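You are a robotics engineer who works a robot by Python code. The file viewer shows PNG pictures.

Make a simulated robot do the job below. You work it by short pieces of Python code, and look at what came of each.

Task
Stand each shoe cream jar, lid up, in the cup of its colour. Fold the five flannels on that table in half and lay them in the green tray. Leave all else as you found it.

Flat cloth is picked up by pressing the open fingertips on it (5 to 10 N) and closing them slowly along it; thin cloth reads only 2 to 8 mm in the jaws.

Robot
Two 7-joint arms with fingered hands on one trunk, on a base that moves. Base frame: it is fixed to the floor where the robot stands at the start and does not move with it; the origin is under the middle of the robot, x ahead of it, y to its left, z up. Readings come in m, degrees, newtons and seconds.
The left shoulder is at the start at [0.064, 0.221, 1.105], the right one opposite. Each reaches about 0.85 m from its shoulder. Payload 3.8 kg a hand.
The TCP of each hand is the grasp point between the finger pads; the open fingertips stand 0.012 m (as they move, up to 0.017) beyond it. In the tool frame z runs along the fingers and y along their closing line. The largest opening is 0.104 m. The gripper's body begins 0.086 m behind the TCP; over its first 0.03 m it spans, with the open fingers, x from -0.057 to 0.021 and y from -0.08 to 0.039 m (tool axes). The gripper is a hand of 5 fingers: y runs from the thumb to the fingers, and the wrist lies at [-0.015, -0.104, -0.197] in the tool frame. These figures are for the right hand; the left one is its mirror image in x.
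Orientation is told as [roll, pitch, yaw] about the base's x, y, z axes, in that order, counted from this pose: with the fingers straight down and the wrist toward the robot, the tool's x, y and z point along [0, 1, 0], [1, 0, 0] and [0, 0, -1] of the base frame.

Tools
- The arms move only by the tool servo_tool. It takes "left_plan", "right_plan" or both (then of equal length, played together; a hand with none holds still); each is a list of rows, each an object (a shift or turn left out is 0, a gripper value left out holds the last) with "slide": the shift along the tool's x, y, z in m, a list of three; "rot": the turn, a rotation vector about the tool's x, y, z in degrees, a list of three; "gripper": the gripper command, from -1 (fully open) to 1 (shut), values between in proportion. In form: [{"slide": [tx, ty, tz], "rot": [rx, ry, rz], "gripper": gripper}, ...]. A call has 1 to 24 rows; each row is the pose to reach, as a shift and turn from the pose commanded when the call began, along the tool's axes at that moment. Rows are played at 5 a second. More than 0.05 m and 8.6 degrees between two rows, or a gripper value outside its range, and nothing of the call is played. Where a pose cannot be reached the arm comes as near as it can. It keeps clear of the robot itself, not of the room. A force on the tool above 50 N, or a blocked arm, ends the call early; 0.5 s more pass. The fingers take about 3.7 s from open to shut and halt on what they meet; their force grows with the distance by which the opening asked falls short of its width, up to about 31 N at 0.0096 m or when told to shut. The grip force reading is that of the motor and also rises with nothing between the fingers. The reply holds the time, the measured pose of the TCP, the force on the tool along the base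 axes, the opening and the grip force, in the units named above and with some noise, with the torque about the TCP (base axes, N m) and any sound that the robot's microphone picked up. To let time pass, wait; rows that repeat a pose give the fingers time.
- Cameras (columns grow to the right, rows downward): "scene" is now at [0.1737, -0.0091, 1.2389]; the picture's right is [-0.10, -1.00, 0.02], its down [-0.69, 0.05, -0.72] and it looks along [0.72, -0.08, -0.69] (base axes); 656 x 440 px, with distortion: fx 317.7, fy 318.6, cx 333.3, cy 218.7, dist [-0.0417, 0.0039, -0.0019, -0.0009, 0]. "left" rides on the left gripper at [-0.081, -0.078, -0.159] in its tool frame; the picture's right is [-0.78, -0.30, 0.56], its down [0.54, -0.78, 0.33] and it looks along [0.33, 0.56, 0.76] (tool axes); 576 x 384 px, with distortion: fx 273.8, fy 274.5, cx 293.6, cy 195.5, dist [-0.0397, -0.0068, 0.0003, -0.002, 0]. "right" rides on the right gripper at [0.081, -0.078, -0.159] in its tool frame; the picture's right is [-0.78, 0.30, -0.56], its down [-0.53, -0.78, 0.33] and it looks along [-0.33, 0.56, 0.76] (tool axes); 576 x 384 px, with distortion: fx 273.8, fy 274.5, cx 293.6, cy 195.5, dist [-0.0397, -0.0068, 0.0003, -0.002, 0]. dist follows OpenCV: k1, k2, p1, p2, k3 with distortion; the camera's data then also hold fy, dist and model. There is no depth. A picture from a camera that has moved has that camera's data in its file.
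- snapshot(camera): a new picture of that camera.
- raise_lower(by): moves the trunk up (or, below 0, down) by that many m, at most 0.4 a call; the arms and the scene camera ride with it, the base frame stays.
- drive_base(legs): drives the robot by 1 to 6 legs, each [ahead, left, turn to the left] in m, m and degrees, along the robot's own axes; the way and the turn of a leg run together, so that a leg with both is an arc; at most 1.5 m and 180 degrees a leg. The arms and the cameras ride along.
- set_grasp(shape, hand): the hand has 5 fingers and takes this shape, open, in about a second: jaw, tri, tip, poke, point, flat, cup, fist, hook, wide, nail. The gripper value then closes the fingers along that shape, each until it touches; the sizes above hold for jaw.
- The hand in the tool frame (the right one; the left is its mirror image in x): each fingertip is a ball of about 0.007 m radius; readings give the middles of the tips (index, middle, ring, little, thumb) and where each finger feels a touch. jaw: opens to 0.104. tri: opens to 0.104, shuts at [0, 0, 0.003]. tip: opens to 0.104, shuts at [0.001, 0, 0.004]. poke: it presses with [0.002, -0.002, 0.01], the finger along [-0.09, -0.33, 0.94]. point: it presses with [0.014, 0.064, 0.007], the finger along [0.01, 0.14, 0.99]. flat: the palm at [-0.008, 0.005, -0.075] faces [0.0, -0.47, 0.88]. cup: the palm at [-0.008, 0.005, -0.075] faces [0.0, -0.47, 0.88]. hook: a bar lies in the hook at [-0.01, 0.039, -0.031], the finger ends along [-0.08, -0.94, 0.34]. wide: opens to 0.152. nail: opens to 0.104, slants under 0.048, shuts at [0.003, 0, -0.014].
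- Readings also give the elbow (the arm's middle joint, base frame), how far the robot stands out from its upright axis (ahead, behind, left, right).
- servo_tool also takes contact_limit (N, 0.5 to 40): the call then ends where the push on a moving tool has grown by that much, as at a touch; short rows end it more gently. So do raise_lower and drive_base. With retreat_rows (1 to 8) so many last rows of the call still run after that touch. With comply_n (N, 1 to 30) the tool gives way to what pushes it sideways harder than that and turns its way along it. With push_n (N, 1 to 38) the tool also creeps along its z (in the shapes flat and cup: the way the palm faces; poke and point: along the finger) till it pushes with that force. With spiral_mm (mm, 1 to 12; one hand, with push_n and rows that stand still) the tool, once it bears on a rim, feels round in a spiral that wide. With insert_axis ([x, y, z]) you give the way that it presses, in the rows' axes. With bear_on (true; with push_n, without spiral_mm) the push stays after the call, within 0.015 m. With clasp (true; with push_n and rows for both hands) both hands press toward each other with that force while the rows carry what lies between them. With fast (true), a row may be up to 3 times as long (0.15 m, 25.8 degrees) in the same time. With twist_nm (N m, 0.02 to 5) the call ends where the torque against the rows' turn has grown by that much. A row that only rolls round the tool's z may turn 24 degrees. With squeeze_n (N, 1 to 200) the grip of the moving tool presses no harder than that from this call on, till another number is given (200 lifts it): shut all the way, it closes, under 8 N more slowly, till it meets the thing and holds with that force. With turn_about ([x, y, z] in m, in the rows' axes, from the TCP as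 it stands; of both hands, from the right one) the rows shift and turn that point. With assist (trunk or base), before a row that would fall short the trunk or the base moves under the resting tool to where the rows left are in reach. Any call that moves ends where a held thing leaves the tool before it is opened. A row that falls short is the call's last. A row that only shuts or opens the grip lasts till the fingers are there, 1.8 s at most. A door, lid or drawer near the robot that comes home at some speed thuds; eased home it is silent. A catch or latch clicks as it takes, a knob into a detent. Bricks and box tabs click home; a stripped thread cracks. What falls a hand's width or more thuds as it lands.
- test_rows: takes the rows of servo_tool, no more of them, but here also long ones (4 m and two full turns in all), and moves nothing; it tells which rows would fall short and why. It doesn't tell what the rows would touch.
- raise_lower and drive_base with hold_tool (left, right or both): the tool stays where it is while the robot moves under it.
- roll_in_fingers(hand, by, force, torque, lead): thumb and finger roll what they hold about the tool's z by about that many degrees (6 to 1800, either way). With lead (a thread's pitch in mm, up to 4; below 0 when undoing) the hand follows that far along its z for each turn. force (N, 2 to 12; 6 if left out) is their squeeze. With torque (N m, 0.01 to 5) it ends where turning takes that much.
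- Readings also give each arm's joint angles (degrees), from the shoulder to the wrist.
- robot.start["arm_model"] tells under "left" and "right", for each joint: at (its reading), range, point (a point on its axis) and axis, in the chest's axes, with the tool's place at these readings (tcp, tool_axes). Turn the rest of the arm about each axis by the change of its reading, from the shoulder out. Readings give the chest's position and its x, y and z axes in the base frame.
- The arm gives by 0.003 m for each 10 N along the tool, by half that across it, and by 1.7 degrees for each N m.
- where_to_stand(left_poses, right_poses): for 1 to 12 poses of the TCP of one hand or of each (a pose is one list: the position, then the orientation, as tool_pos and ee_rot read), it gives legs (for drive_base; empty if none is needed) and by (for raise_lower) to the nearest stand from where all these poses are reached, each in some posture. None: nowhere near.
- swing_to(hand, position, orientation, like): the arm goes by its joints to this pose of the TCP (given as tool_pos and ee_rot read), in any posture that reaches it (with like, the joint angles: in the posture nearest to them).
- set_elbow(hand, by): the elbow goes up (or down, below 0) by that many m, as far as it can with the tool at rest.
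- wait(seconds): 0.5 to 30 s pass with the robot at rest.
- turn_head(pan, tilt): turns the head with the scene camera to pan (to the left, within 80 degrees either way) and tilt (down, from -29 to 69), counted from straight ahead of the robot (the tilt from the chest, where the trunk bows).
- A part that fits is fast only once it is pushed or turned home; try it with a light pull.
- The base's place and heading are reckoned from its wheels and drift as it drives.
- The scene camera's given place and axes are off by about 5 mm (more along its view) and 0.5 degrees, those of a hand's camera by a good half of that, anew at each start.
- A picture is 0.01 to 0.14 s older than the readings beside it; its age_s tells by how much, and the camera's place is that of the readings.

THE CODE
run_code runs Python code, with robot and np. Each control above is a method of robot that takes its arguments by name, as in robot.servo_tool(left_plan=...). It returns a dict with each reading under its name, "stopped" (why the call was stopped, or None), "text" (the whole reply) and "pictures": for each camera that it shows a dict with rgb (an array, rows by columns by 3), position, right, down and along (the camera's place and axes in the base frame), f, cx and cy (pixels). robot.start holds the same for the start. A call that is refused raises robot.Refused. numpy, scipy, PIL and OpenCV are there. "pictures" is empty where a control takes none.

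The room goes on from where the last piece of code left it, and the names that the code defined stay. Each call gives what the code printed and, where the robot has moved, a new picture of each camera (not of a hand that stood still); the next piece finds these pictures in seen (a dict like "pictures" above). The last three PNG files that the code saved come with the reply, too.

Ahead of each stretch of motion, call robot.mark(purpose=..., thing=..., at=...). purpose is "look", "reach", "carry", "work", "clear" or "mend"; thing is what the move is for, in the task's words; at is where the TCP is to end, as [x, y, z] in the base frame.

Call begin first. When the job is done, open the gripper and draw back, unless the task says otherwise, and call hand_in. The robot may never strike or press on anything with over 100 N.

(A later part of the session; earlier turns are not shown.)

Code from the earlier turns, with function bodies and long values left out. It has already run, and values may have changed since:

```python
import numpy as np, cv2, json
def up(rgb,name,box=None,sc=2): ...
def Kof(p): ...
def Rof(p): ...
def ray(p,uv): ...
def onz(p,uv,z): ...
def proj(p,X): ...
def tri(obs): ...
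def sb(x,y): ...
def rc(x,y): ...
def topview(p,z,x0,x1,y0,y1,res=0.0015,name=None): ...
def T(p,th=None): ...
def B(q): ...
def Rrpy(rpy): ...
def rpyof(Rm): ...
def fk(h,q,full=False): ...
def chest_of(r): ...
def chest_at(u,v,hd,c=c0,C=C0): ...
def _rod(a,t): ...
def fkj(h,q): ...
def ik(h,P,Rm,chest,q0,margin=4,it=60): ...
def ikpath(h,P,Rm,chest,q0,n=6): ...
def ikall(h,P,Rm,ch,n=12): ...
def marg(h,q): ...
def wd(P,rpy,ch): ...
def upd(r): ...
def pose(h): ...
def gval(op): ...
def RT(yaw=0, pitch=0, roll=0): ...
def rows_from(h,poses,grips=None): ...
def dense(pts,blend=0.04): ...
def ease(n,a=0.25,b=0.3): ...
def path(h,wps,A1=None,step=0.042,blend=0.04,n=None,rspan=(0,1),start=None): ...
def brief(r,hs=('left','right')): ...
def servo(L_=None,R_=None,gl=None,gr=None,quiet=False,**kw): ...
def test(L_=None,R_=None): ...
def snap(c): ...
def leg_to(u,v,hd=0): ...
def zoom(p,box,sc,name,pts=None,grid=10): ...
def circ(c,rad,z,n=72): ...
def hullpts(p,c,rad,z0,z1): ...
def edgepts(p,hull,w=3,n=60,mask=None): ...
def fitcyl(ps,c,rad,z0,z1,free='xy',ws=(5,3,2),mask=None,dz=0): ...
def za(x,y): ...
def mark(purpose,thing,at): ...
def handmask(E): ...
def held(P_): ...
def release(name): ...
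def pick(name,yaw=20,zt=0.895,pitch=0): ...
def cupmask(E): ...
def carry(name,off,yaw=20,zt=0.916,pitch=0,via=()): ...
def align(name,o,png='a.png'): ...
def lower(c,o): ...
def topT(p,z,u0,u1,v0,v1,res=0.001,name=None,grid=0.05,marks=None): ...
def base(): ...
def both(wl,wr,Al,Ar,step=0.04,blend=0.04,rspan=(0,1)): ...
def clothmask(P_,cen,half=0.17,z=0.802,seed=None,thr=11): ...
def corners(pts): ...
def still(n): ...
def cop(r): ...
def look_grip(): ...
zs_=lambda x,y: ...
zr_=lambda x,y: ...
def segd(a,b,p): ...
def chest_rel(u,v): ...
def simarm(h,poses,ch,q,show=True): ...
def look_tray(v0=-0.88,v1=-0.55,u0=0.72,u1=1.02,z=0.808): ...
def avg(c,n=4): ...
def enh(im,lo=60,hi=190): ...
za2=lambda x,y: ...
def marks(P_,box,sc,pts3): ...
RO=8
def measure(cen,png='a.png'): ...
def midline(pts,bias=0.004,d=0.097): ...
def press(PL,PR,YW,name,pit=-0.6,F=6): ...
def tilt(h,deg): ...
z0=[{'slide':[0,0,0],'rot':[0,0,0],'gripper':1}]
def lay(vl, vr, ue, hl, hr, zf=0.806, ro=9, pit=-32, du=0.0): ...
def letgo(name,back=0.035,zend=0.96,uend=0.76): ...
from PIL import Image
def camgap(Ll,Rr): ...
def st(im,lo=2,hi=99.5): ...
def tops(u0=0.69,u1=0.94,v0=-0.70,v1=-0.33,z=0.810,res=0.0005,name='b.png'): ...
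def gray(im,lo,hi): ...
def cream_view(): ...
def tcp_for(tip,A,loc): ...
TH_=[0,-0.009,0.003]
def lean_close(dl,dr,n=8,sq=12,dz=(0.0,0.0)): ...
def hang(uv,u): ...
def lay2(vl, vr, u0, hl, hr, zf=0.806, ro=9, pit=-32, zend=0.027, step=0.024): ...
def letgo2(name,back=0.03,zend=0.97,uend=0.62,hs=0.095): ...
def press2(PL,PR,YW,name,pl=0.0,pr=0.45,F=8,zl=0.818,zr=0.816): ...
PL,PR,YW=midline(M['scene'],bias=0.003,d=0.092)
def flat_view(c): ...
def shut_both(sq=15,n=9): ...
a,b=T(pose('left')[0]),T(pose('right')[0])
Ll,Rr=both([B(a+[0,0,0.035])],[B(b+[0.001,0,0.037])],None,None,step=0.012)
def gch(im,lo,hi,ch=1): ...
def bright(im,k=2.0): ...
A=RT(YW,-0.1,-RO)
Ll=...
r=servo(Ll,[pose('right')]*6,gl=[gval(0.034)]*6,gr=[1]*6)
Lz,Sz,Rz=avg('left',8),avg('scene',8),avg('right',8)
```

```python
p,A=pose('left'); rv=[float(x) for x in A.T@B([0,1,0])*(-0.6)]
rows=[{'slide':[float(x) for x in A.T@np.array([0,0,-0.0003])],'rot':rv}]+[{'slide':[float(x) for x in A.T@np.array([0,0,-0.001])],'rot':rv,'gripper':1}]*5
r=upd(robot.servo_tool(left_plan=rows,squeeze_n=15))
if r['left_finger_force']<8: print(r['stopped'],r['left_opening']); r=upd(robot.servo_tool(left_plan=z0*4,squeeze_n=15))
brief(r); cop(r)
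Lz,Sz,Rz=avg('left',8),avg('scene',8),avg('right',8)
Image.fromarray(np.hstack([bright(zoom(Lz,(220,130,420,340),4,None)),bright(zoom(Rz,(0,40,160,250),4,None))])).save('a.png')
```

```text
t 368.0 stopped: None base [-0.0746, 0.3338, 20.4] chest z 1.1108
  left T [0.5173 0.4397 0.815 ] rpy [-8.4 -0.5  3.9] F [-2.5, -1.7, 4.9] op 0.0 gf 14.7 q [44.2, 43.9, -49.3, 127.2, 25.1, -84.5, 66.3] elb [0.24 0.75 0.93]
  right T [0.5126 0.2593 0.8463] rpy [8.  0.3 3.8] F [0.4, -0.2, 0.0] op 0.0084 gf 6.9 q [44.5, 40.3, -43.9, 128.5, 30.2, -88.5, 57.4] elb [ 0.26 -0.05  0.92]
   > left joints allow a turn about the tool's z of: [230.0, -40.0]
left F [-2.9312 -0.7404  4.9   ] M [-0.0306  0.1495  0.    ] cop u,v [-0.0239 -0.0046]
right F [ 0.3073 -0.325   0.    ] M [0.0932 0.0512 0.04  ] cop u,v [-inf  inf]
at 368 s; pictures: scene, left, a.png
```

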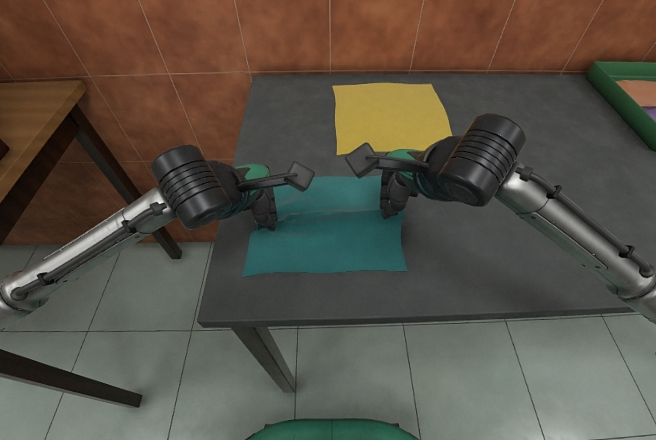

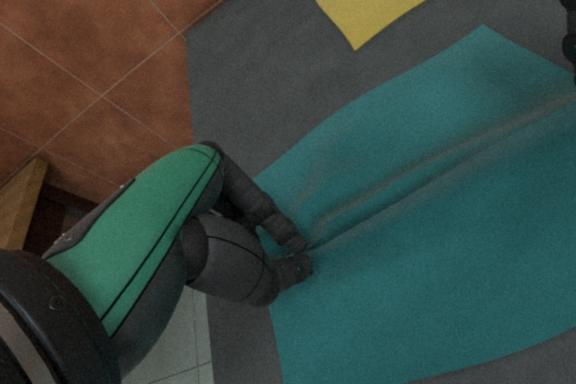

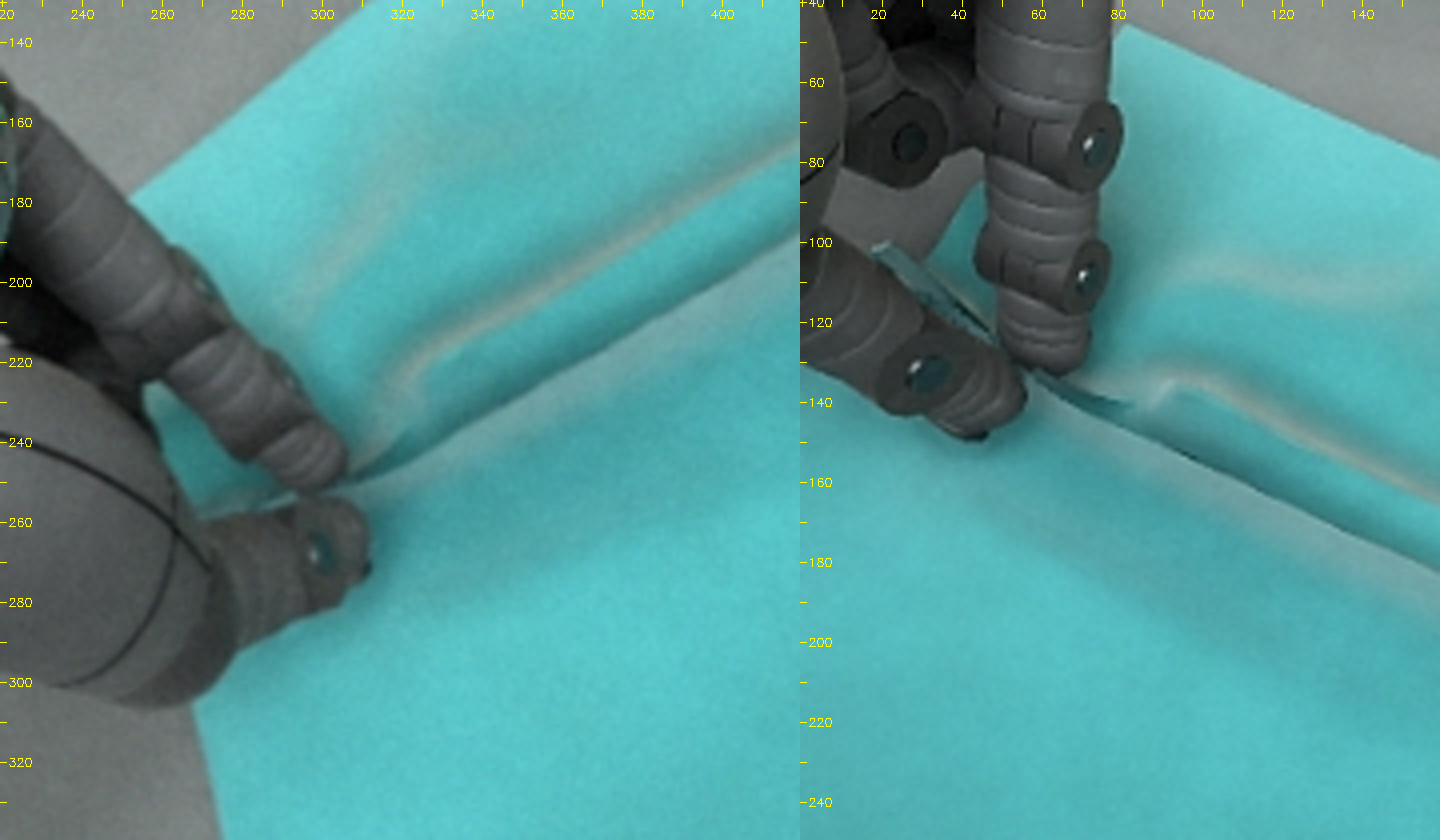

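```python
a,b=T(pose('left')[0]),T(pose('right')[0]); um=0.535
mark("work","teal flannel",B([um,b[1],0.965]))
Ll,Rr=both([B(a+[0,0.001,0.04]),B([um,a[1]+0.002,0.965])],[B(b+[0.002,0,0.015]),B([um,b[1]-0.001,0.965])],RT(0,-3,-RO),RT(0,-3,RO),step=0.02,blend=0.03)
print(len(Ll)); r=servo(Ll,Rr)
Lz,Sz,Rz=avg('left',8),avg('scene',8),avg('right',8)
Image.fromarray(np.hstack([bright(zoom(Lz,(240,170,420,340),4,None)),bright(zoom(Rz,(160,170,340,340),4,None))])).save('a.png'); Image.fromarray(bright(zoom(Sz,(190,110,470,260),4,None))).save('b.png')
```

```text
10
t 370.4 stopped: None base [-0.0746, 0.3338, 20.4] chest z 1.1111
  left T [0.5352 0.442  0.9627] rpy [-7.9 -3.3  0.3] F [0.5, 0.6, 0.2] op 0.0 gf 14.4 q [62.2, 39.7, -40.6, 127.8, 41.8, -99.2, 59.7] elb [0.3  0.73 0.97]
  right T [0.5361 0.2589 0.9644] rpy [ 8.1 -2.6  0.1] F [0.4, -0.5, -0.1] op 0.0084 gf 6.2 q [60.2, 33.4, -38.4, 126.6, 37.7, -103.8, 58.2] elb [ 0.32 -0.03  0.96]
   > left joints allow a turn about the tool's z of: [230.0, -110.0]
   > right joints allow a turn about the tool's z of: [110.0, -230.0]
at 372 s; pictures: scene, right, left, a.png, b.png
```

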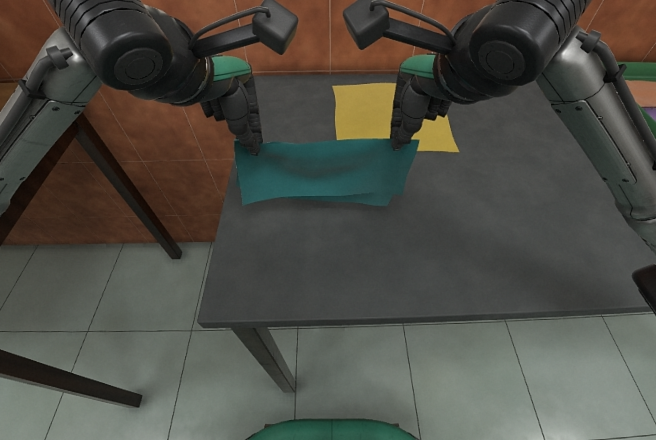

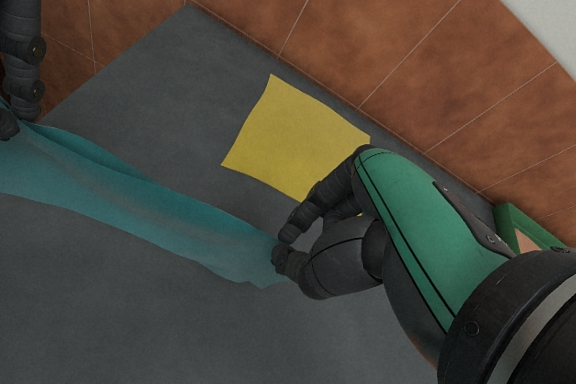

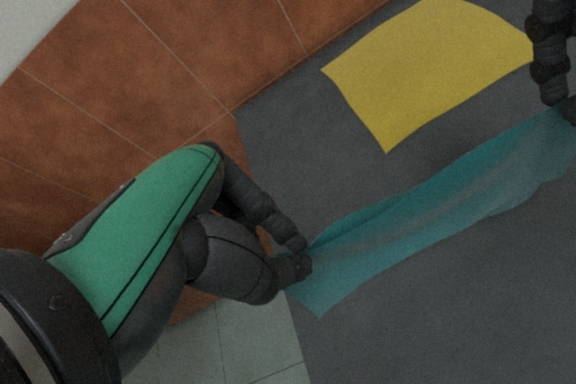

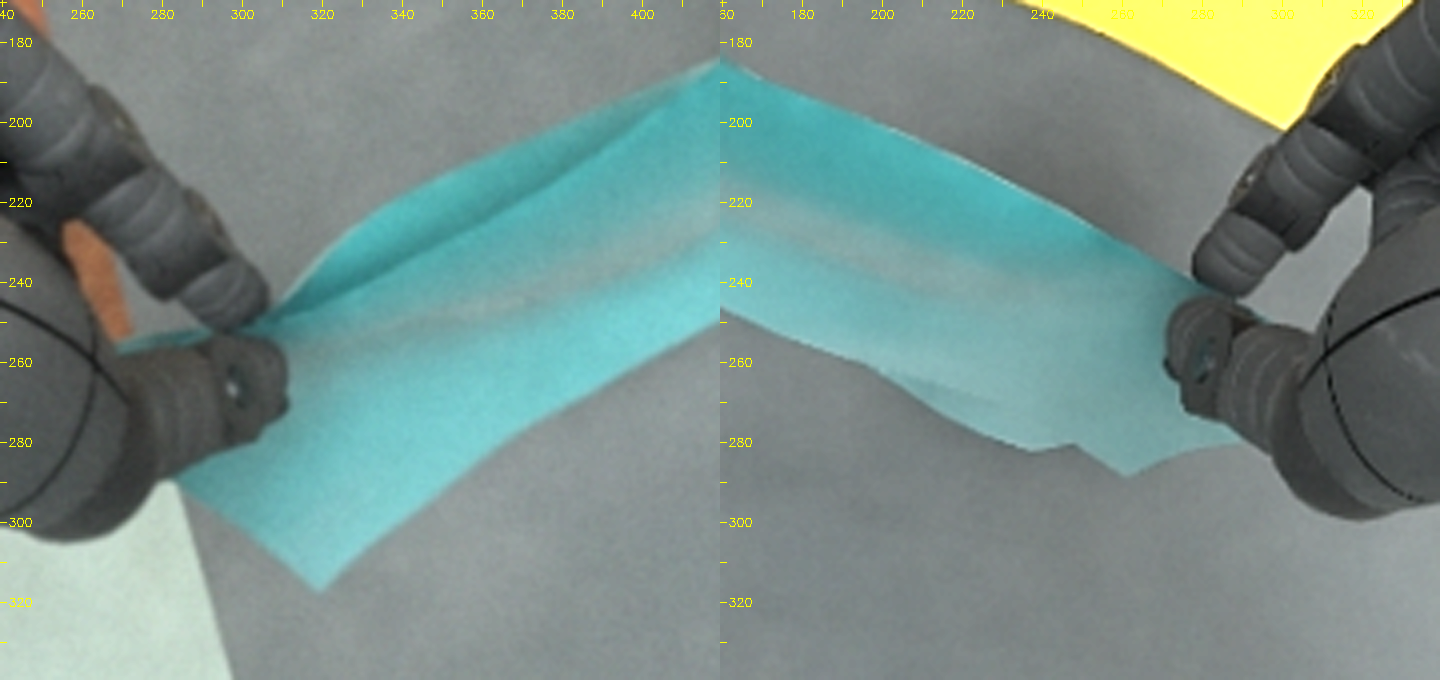

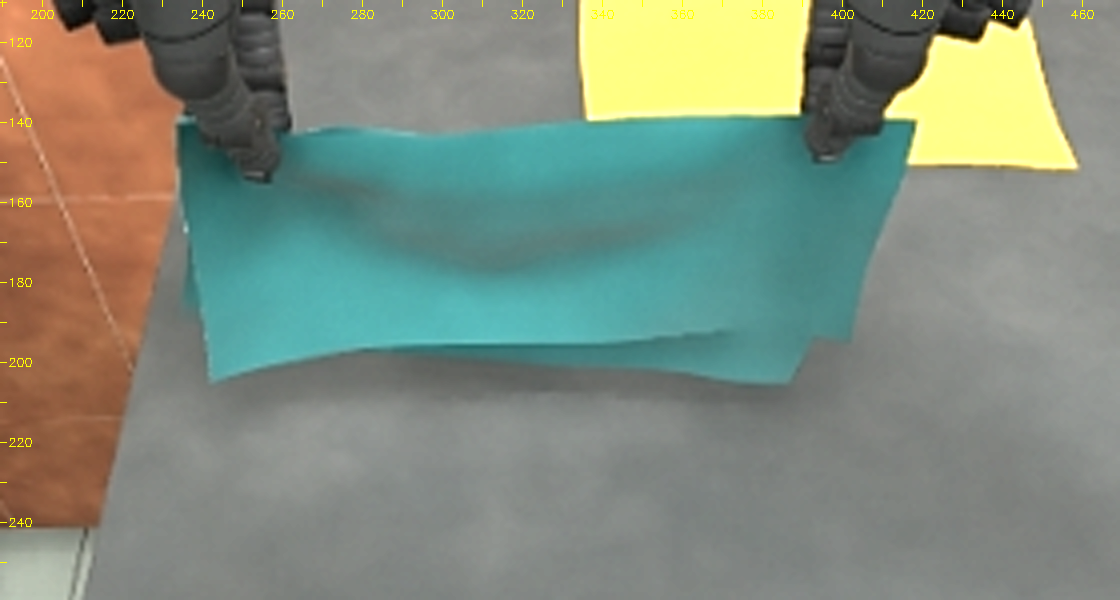

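```python
for nm,o in [('nearL',[(Sz,(242,205)),(Lz,(319.5,317.5))]),('nearR',[(Sz,(402,195)),(Rz,(261.5,288.5))]),('farR',[(Sz,(387,205.3)),(Rz,(238,282.5))])]:
    X,e=tri(o); print(nm,T(X),e)
print('farL',hang((235.5,186),0.54),hang((235.5,186),0.55)); print('tops',hang((233.5,140),0.533),hang((418,139.5),0.537))
Image.fromarray(bright(zoom(Rz,(0,90,200,260),6,None))).save('a.png')
```

```text
nearL [0.5106 0.4809 0.8552] [array([0.2, 0. ]), array([-0.2,  0.1])]
nearR [0.5366 0.235  0.8513] [array([ 0.7, -0.2]), array([-1. , -0.3])]
farR [0.5413 0.254  0.8199] [array([ 0.6, -0.1]), array([-0.8, -0.3])]
farL [0.54  0.494 0.865] [0.55  0.499 0.854]
tops [0.533 0.472 0.96 ] [0.537 0.234 0.959]
at 372 s; pictures: a.png
```

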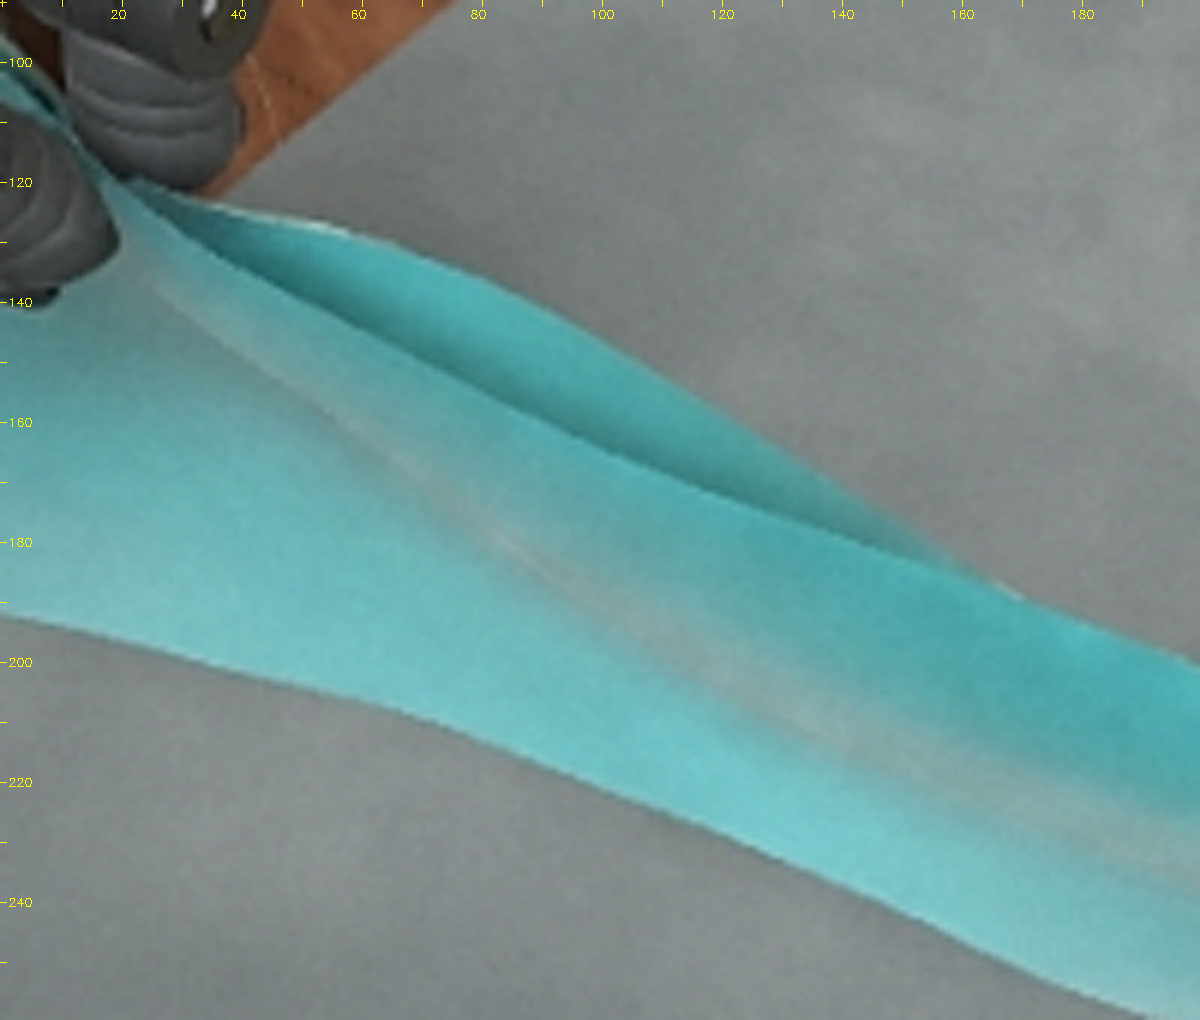

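```python
a,b=T(pose('left')[0]),T(pose('right')[0]); b0=base(); vm=b0[1]; hs=(a[1]-b[1])/2+0.001
mark("carry","teal flannel",B([0.86,-0.70-hs,0.832]))
Ll,Rr=both([B([0.575,vm+hs+0.005,0.997]),B([0.665,vm+hs,1.015])],[B([0.575,vm-hs+0.005,0.997]),B([0.665,vm-hs,1.015])],RT(0,-14,-8.5),RT(0,-14,8.5),step=0.03,blend=0.04)
servo(Ll,Rr,quiet=True)
r=upd(robot.drive_base(legs=[leg_to(0.139,-0.70)])); brief(r); print(base())
Lz,Sz,Rz=avg('left',6),avg('scene',6),avg('right',6); tops(u0=0.68,u1=1.04,v0=-0.90,v1=-0.32,z=0.806,res=0.0008)
Image.fromarray(bright(zoom(Sz,(200,30,440,190),5,None),1.6)).save('c.png')
```

```text
t 380.1 stopped: None base [0.3609, -0.6071, 19.9] chest z 1.111
  left T [ 0.7563 -0.6073  1.0146] rpy [ -8.  -14.   -0.7] F [0.2, -0.2, -0.6] op 0.0 gf 14.9 q [72.9, 29.9, -43.0, 104.3, 33.9, -86.1, 48.4] elb [ 0.44 -0.34  1.  ]
  right T [ 0.7541 -0.7923  1.0153] rpy [  8.3 -14.4  -0.2] F [0.2, -0.5, 0.3] op 0.0032 gf 6.9 q [69.3, 28.9, -38.5, 105.8, 31.5, -87.9, 46.1] elb [ 0.43 -1.04  0.98]
[ 0.131  -0.694  -0.1389]
at 381 s; pictures: scene, right, left, b.png, c.png
```

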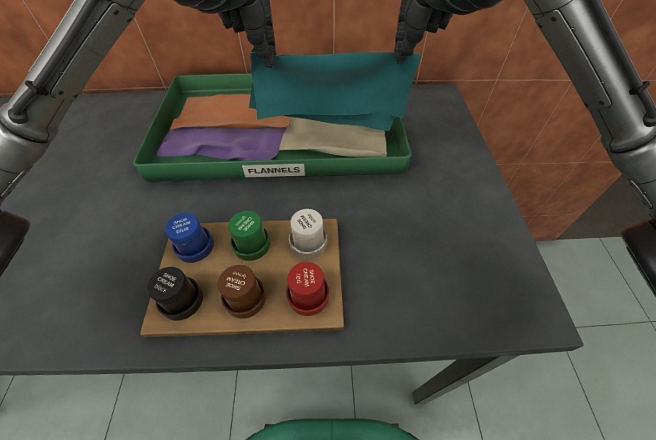

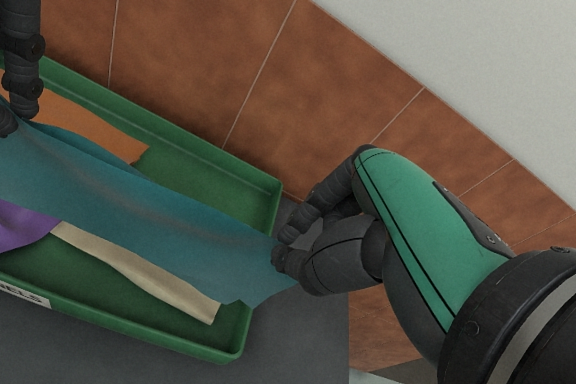

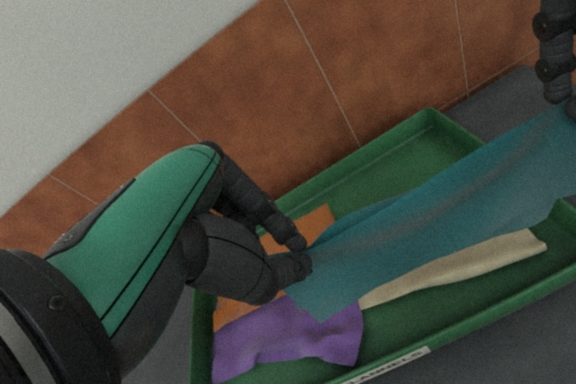

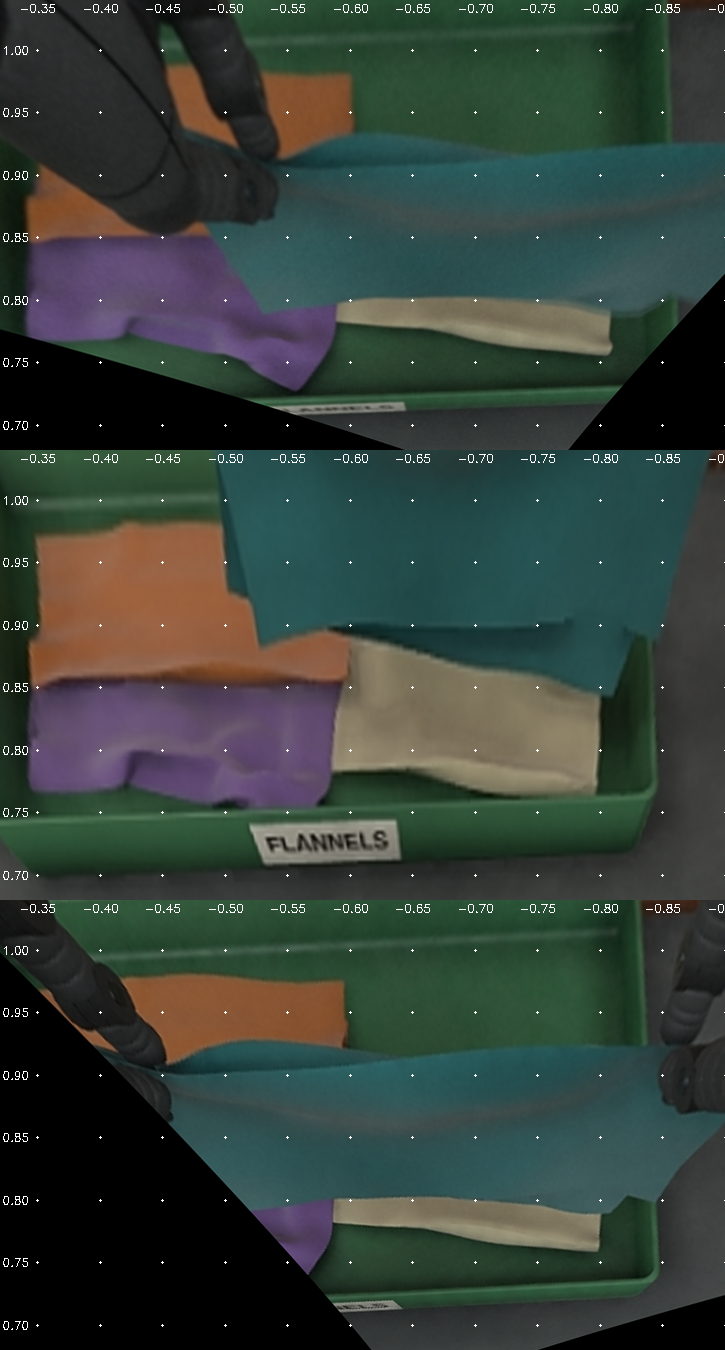

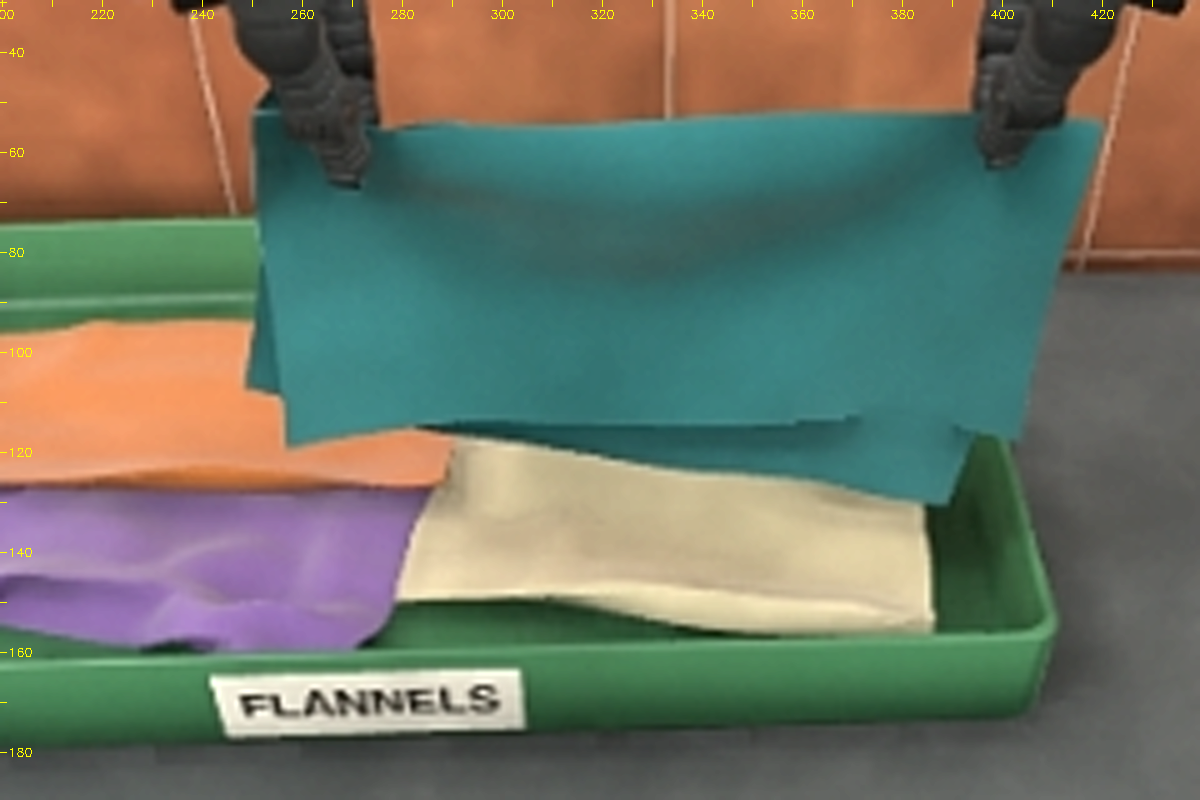

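```python
r=lay2(-0.595,-0.780,0.965,(0.122,0.112),(0.146,0.113),zend=0.03)
if r is not None:
    Lz,Sz,Rz=look_grip(); tops(u0=0.76,u1=1.04,v0=-0.88,v1=-0.50,z=0.81,res=0.0006)
```

```text
22 rows [ 0.8569 -0.595   0.836 ] [ 0.8421 -0.78    0.836 ]
t 385.9 stopped: None base [0.3609, -0.6071, 19.9] chest z 1.1107
  left T [ 0.8569 -0.5948  0.8367] rpy [ -8.9 -32.2  -0.1] F [0.9, 0.7, 0.1] op 0.0 gf 15.1 q [52.9, 25.5, -46.3, 83.9, 0.6, -41.5, 56.0] elb [ 0.39 -0.37  0.91]
  right T [ 0.8418 -0.7794  0.8366] rpy [  8.9 -32.    0.1] F [0.0, -0.7, 0.1] op 0.0003 gf 6.4 q [49.4, 23.7, -43.5, 87.5, -1.7, -44.2, 54.4] elb [ 0.38 -1.01  0.9 ]
   > left joints allow a turn about the tool's z of: [40.0, -120.0]
   > right joints allow a turn about the tool's z of: [130.0, -40.0]
at 386 s; pictures: scene, right, left, a.png, b.png
```

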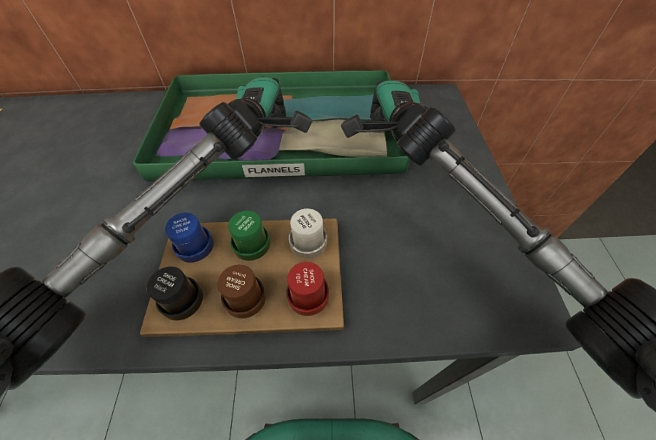

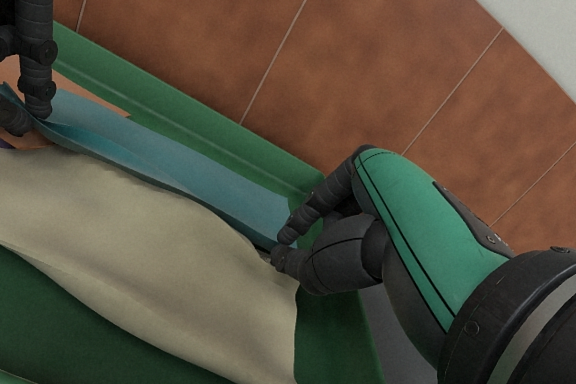

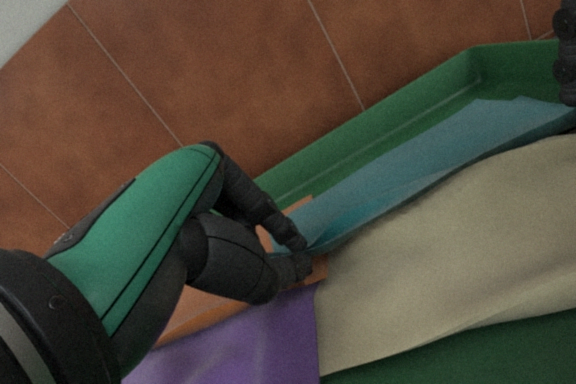

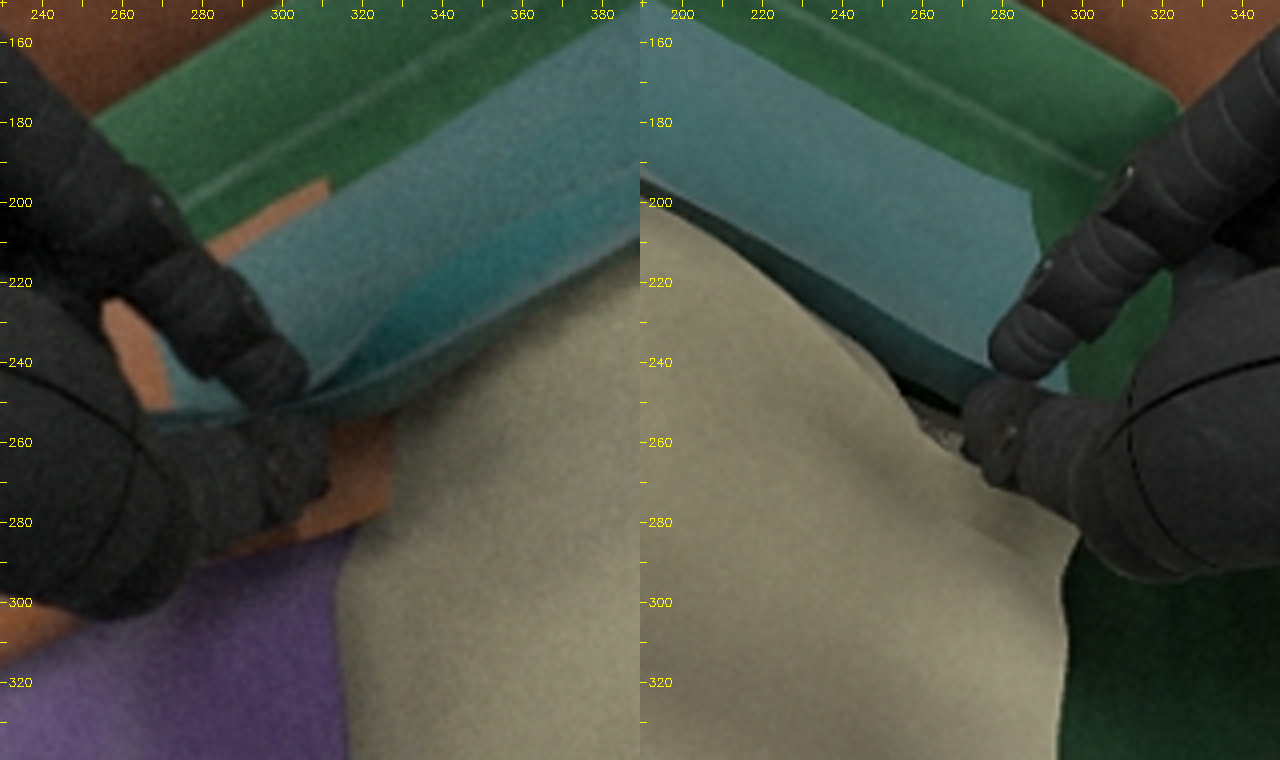

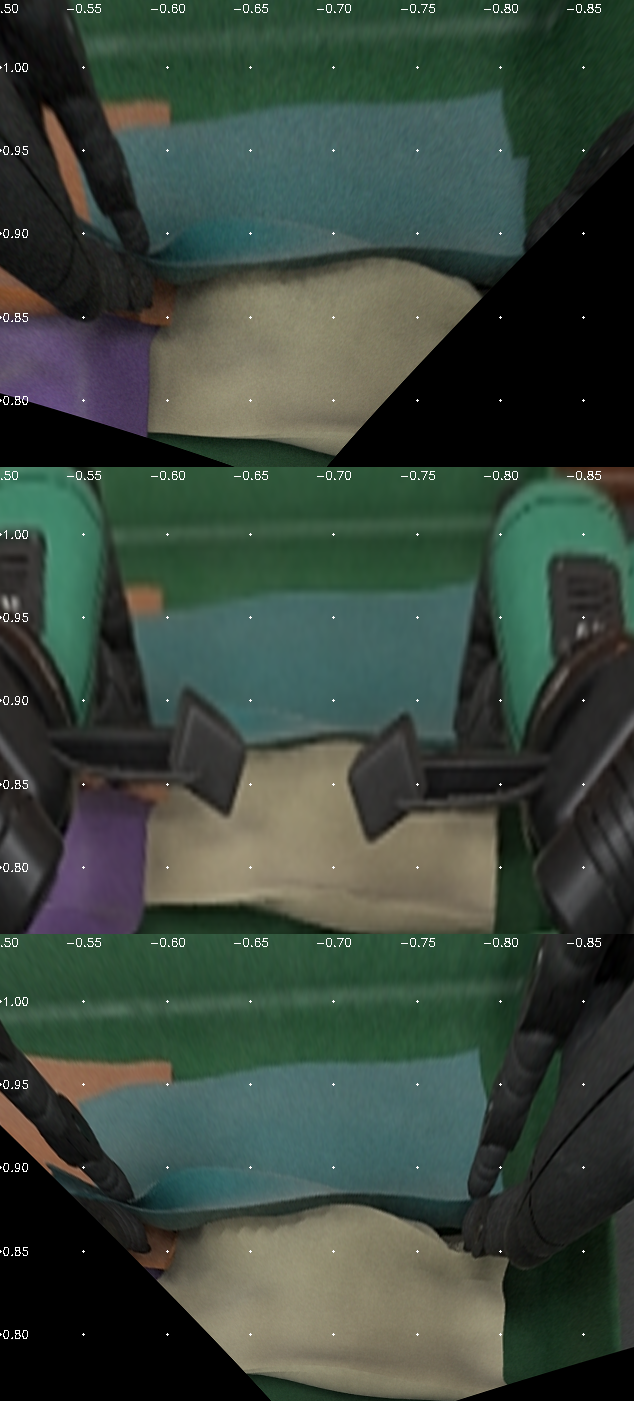

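```python
pl_,pr_=pose('left'),pose('right'); a,b=T(pl_[0]),T(pr_[0]); G=gval(0.026); n=4; vm=base()[1]
mark("clear","teal flannel",B([0.80,vm-0.095,0.96]))
servo([(pl_[0]+[0,0,0.002*i],pl_[1]) for i in range(1,n+1)],[(pr_[0]+[0,0,0.002*i],pr_[1]) for i in range(1,n+1)],gl=[G]*n,gr=[G]*n,quiet=True)
def w(a,sg): return [B(a+[-0.028,0,0.016]),B(a+[-0.045,0,0.06]),B([0.80,vm+sg*0.095,0.96])]
Ll,Rr=both(w(a,1),w(b,-1),RT(0,-6,-RO),RT(0,-6,RO),step=0.028,blend=0.02,rspan=(0.3,1))
r=servo(Ll,Rr,gl=[None]*4+[gval(0.046)]*(len(Ll)-4),gr=[None]*4+[gval(0.046)]*(len(Ll)-4))
Lz,Sz,Rz=avg('left',10),avg('scene',10),avg('right',10)
Image.fromarray(np.vstack([bright(topT(P_,0.812,0.80,1.02,-0.86,-0.50,res=0.0004,marks=[]),1.5) for P_ in (Lz,Sz,Rz)])).save('b.png')
Image.fromarray(bright(zoom(Sz,(220,70,420,170),6,None),1.6)).save('c.png')
```

```text
t 388.8 stopped: None base [0.3608, -0.6071, 19.9] chest z 1.1113
  left T [ 0.8    -0.5987  0.9601] rpy [-8.3 -5.8  0.2] F [0.1, 0.1, 0.0] op 0.0438 gf 0.1 q [72.2, 23.8, -42.1, 87.8, 34.8, -82.7, 41.4] elb [ 0.45 -0.37  0.99]
  right T [ 0.8    -0.7891  0.9599] rpy [ 8.1 -5.8 -0. ] F [0.0, -0.6, 0.1] op 0.0455 gf 0.1 q [70.1, 21.5, -38.4, 87.7, 32.0, -84.2, 38.8] elb [ 0.45 -1.    0.98]
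   > left joints allow a turn about the tool's z of: [100.0, -90.0]
   > right joints allow a turn about the tool's z of: [100.0, -100.0]
at 389 s; pictures: scene, right, left, b.png, c.png
```

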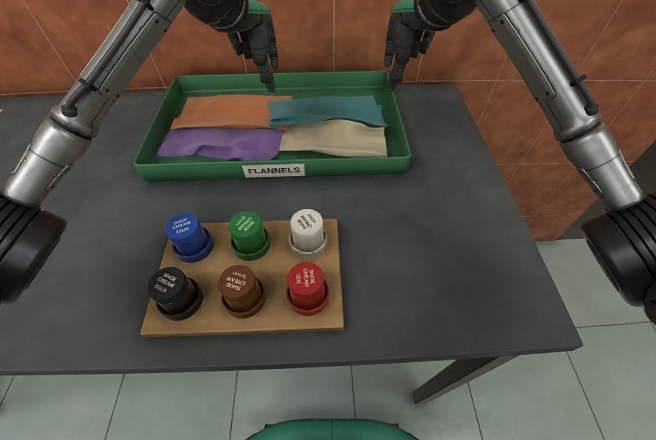

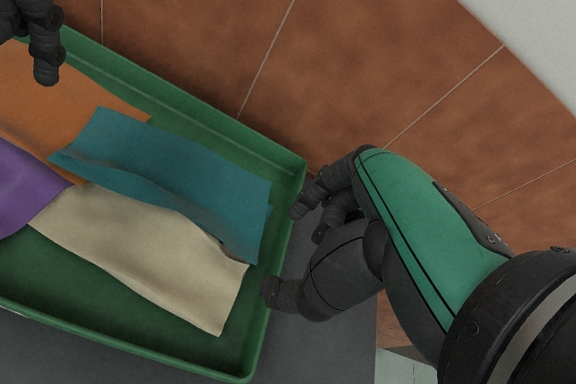

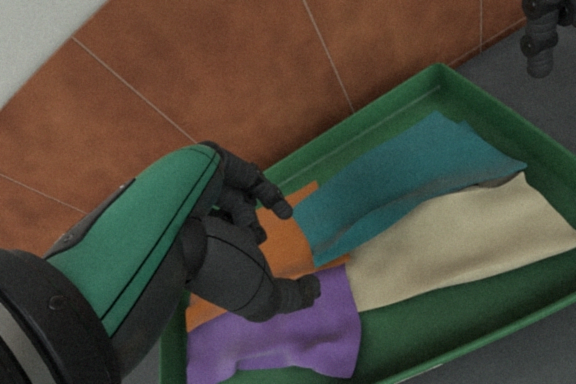

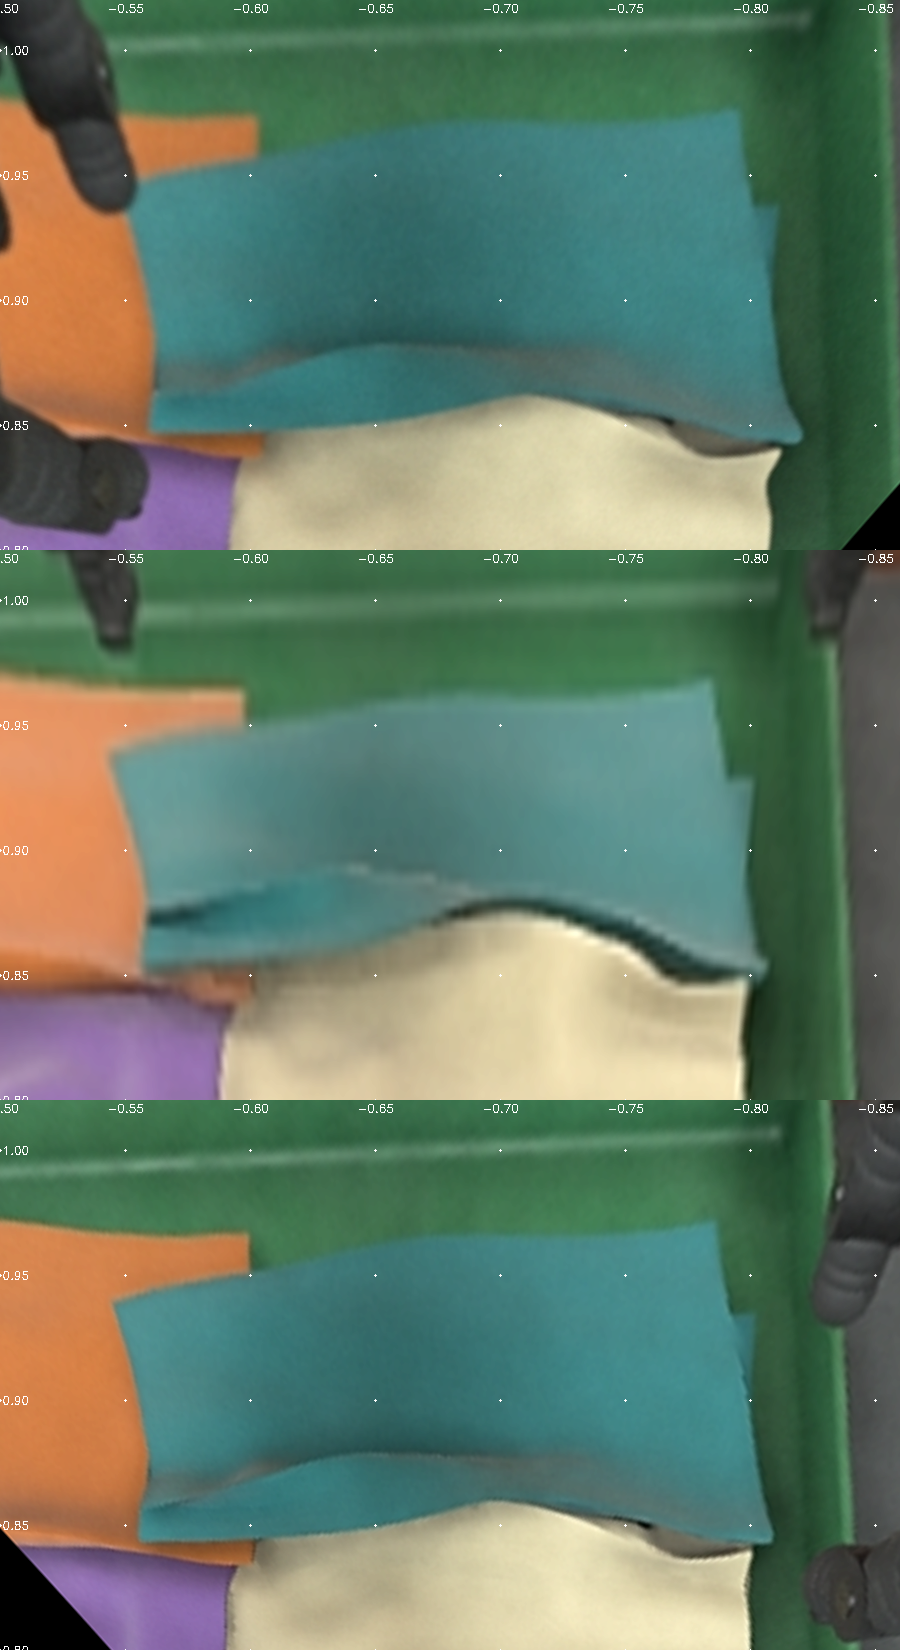

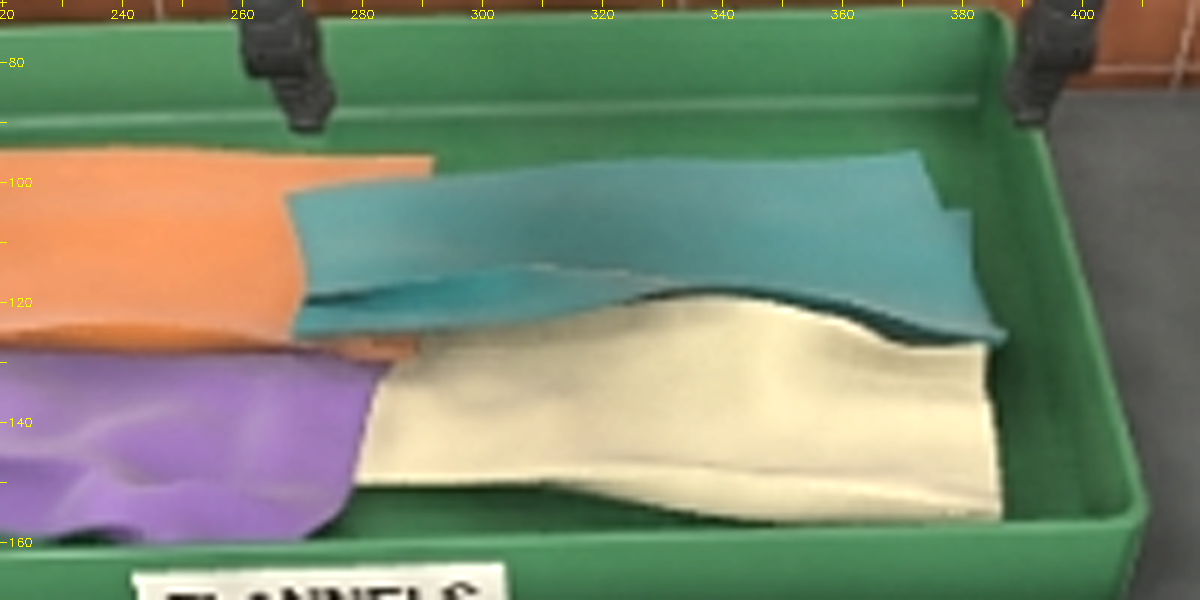

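```python
for pit in (-28,-32,-35):
    A=RT(0,pit,3); pe=tcp_for([0.961,-0.773,0.8125],A,TH_)
    tx=robot.test_rows(right_plan=rows_from('right',[(pe+[0,0,0.04],A),(pe,A)]))['text']; print(pit,T(pe),tx[:260],'\n')
X,e=tri([(Sz,(338,119)),(Rz,(176,211))]); print(T(X),e)
```

```text
-28 [ 0.9675 -0.7732  0.8194] every row is in reach
right fingertips at the last pose, as now bent (base frame): [[1.2, -0.385, 0.831], [1.154, -0.415, 0.859], [1.154, -0.432, 0.864], [1.153, -0.444, 0.869], [1.15, -0.404, 0.803]] 

-32 [ 0.967  -0.7732  0.8198] every row is in reach
right fingertips at the last pose, as now bent (base frame): [[1.199, -0.386, 0.833], [1.151, -0.416, 0.858], [1.151, -0.433, 0.862], [1.15, -0.446, 0.867], [1.15, -0.403, 0.801]] 

-35 [ 0.9667 -0.7732  0.8201] every row is in reach
right fingertips at the last pose, as now bent (base frame): [[1.198, -0.386, 0.835], [1.149, -0.416, 0.856], [1.148, -0.434, 0.861], [1.147, -0.447, 0.865], [1.151, -0.403, 0.801]] 

[ 0.8493 -0.7005  0.8309] [array([-1.2, -0.3]), array([1.8, 1.5])]
at 389 s; pictures: scene
```

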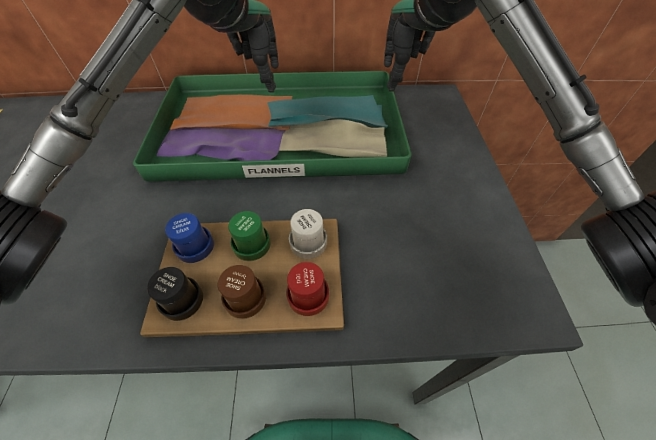

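```python
mark("mend","teal flannel",B([0.946,-0.787,0.82]))
A=RT(0,-27,3); pe=tcp_for([0.961,-0.776,0.8165],A,TH_)
Rr=path('right',[B([0.92,-0.78,0.89]),pe+[0,0,0.02],pe],A,step=0.035,blend=0.025,rspan=(0,0.75))
print(len(Rr),np.round(camgap([pose('left')]*len(Rr),Rr)[:,0],3))
tx=robot.test_rows(right_plan=rows_from('right',Rr))['text']; print(tx[:100])
if tx.startswith('every'):
    servo(None,Rr,gr=[gval(0.004)]*len(Rr),quiet=True)
    r=servo(None,[pose('right')]*5,push_n=3); cop(r)
    Lz,Sz,Rz=avg('left',8),avg('scene',6),avg('right',8)
    Image.fromarray(np.hstack([bright(zoom(Rz,(190,170,370,350),4,None)),bright(zoom(Lz,(390,50,570,230),4,None))])).save('a.png')
```

```text
9 [0.074 0.077 0.091 0.113 0.14  0.172 0.2   0.218 0.227]
every row is in reach
right fingertips at the last pose, as now bent (base frame): [[1.202, -0.388, 
t 392.5 stopped: None base [0.3608, -0.6071, 19.9] chest z 1.1114
  right T [ 0.9698 -0.7755  0.8195] rpy [  2.7 -27.2   0.2] F [0.1, -0.7, 1.3] op 0.0049 gf 0.0 q [79.8, -4.4, -45.3, 16.6, 5.1, -21.3, 42.3] elb [ 0.47 -0.87  1.02]
   > right joints allow a turn about the tool's z of: [10.0, 0.0]
left F [ 0.41   -0.0431  0.    ] M [ 0.0018  0.0632 -0.02  ] cop u,v [-inf  inf]
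right F [-0.1459 -0.6919  1.3   ] M [0.0265 0.0435 0.04  ] cop u,v [-0.0323  0.0263]
at 393 s; pictures: scene, right, a.png
```

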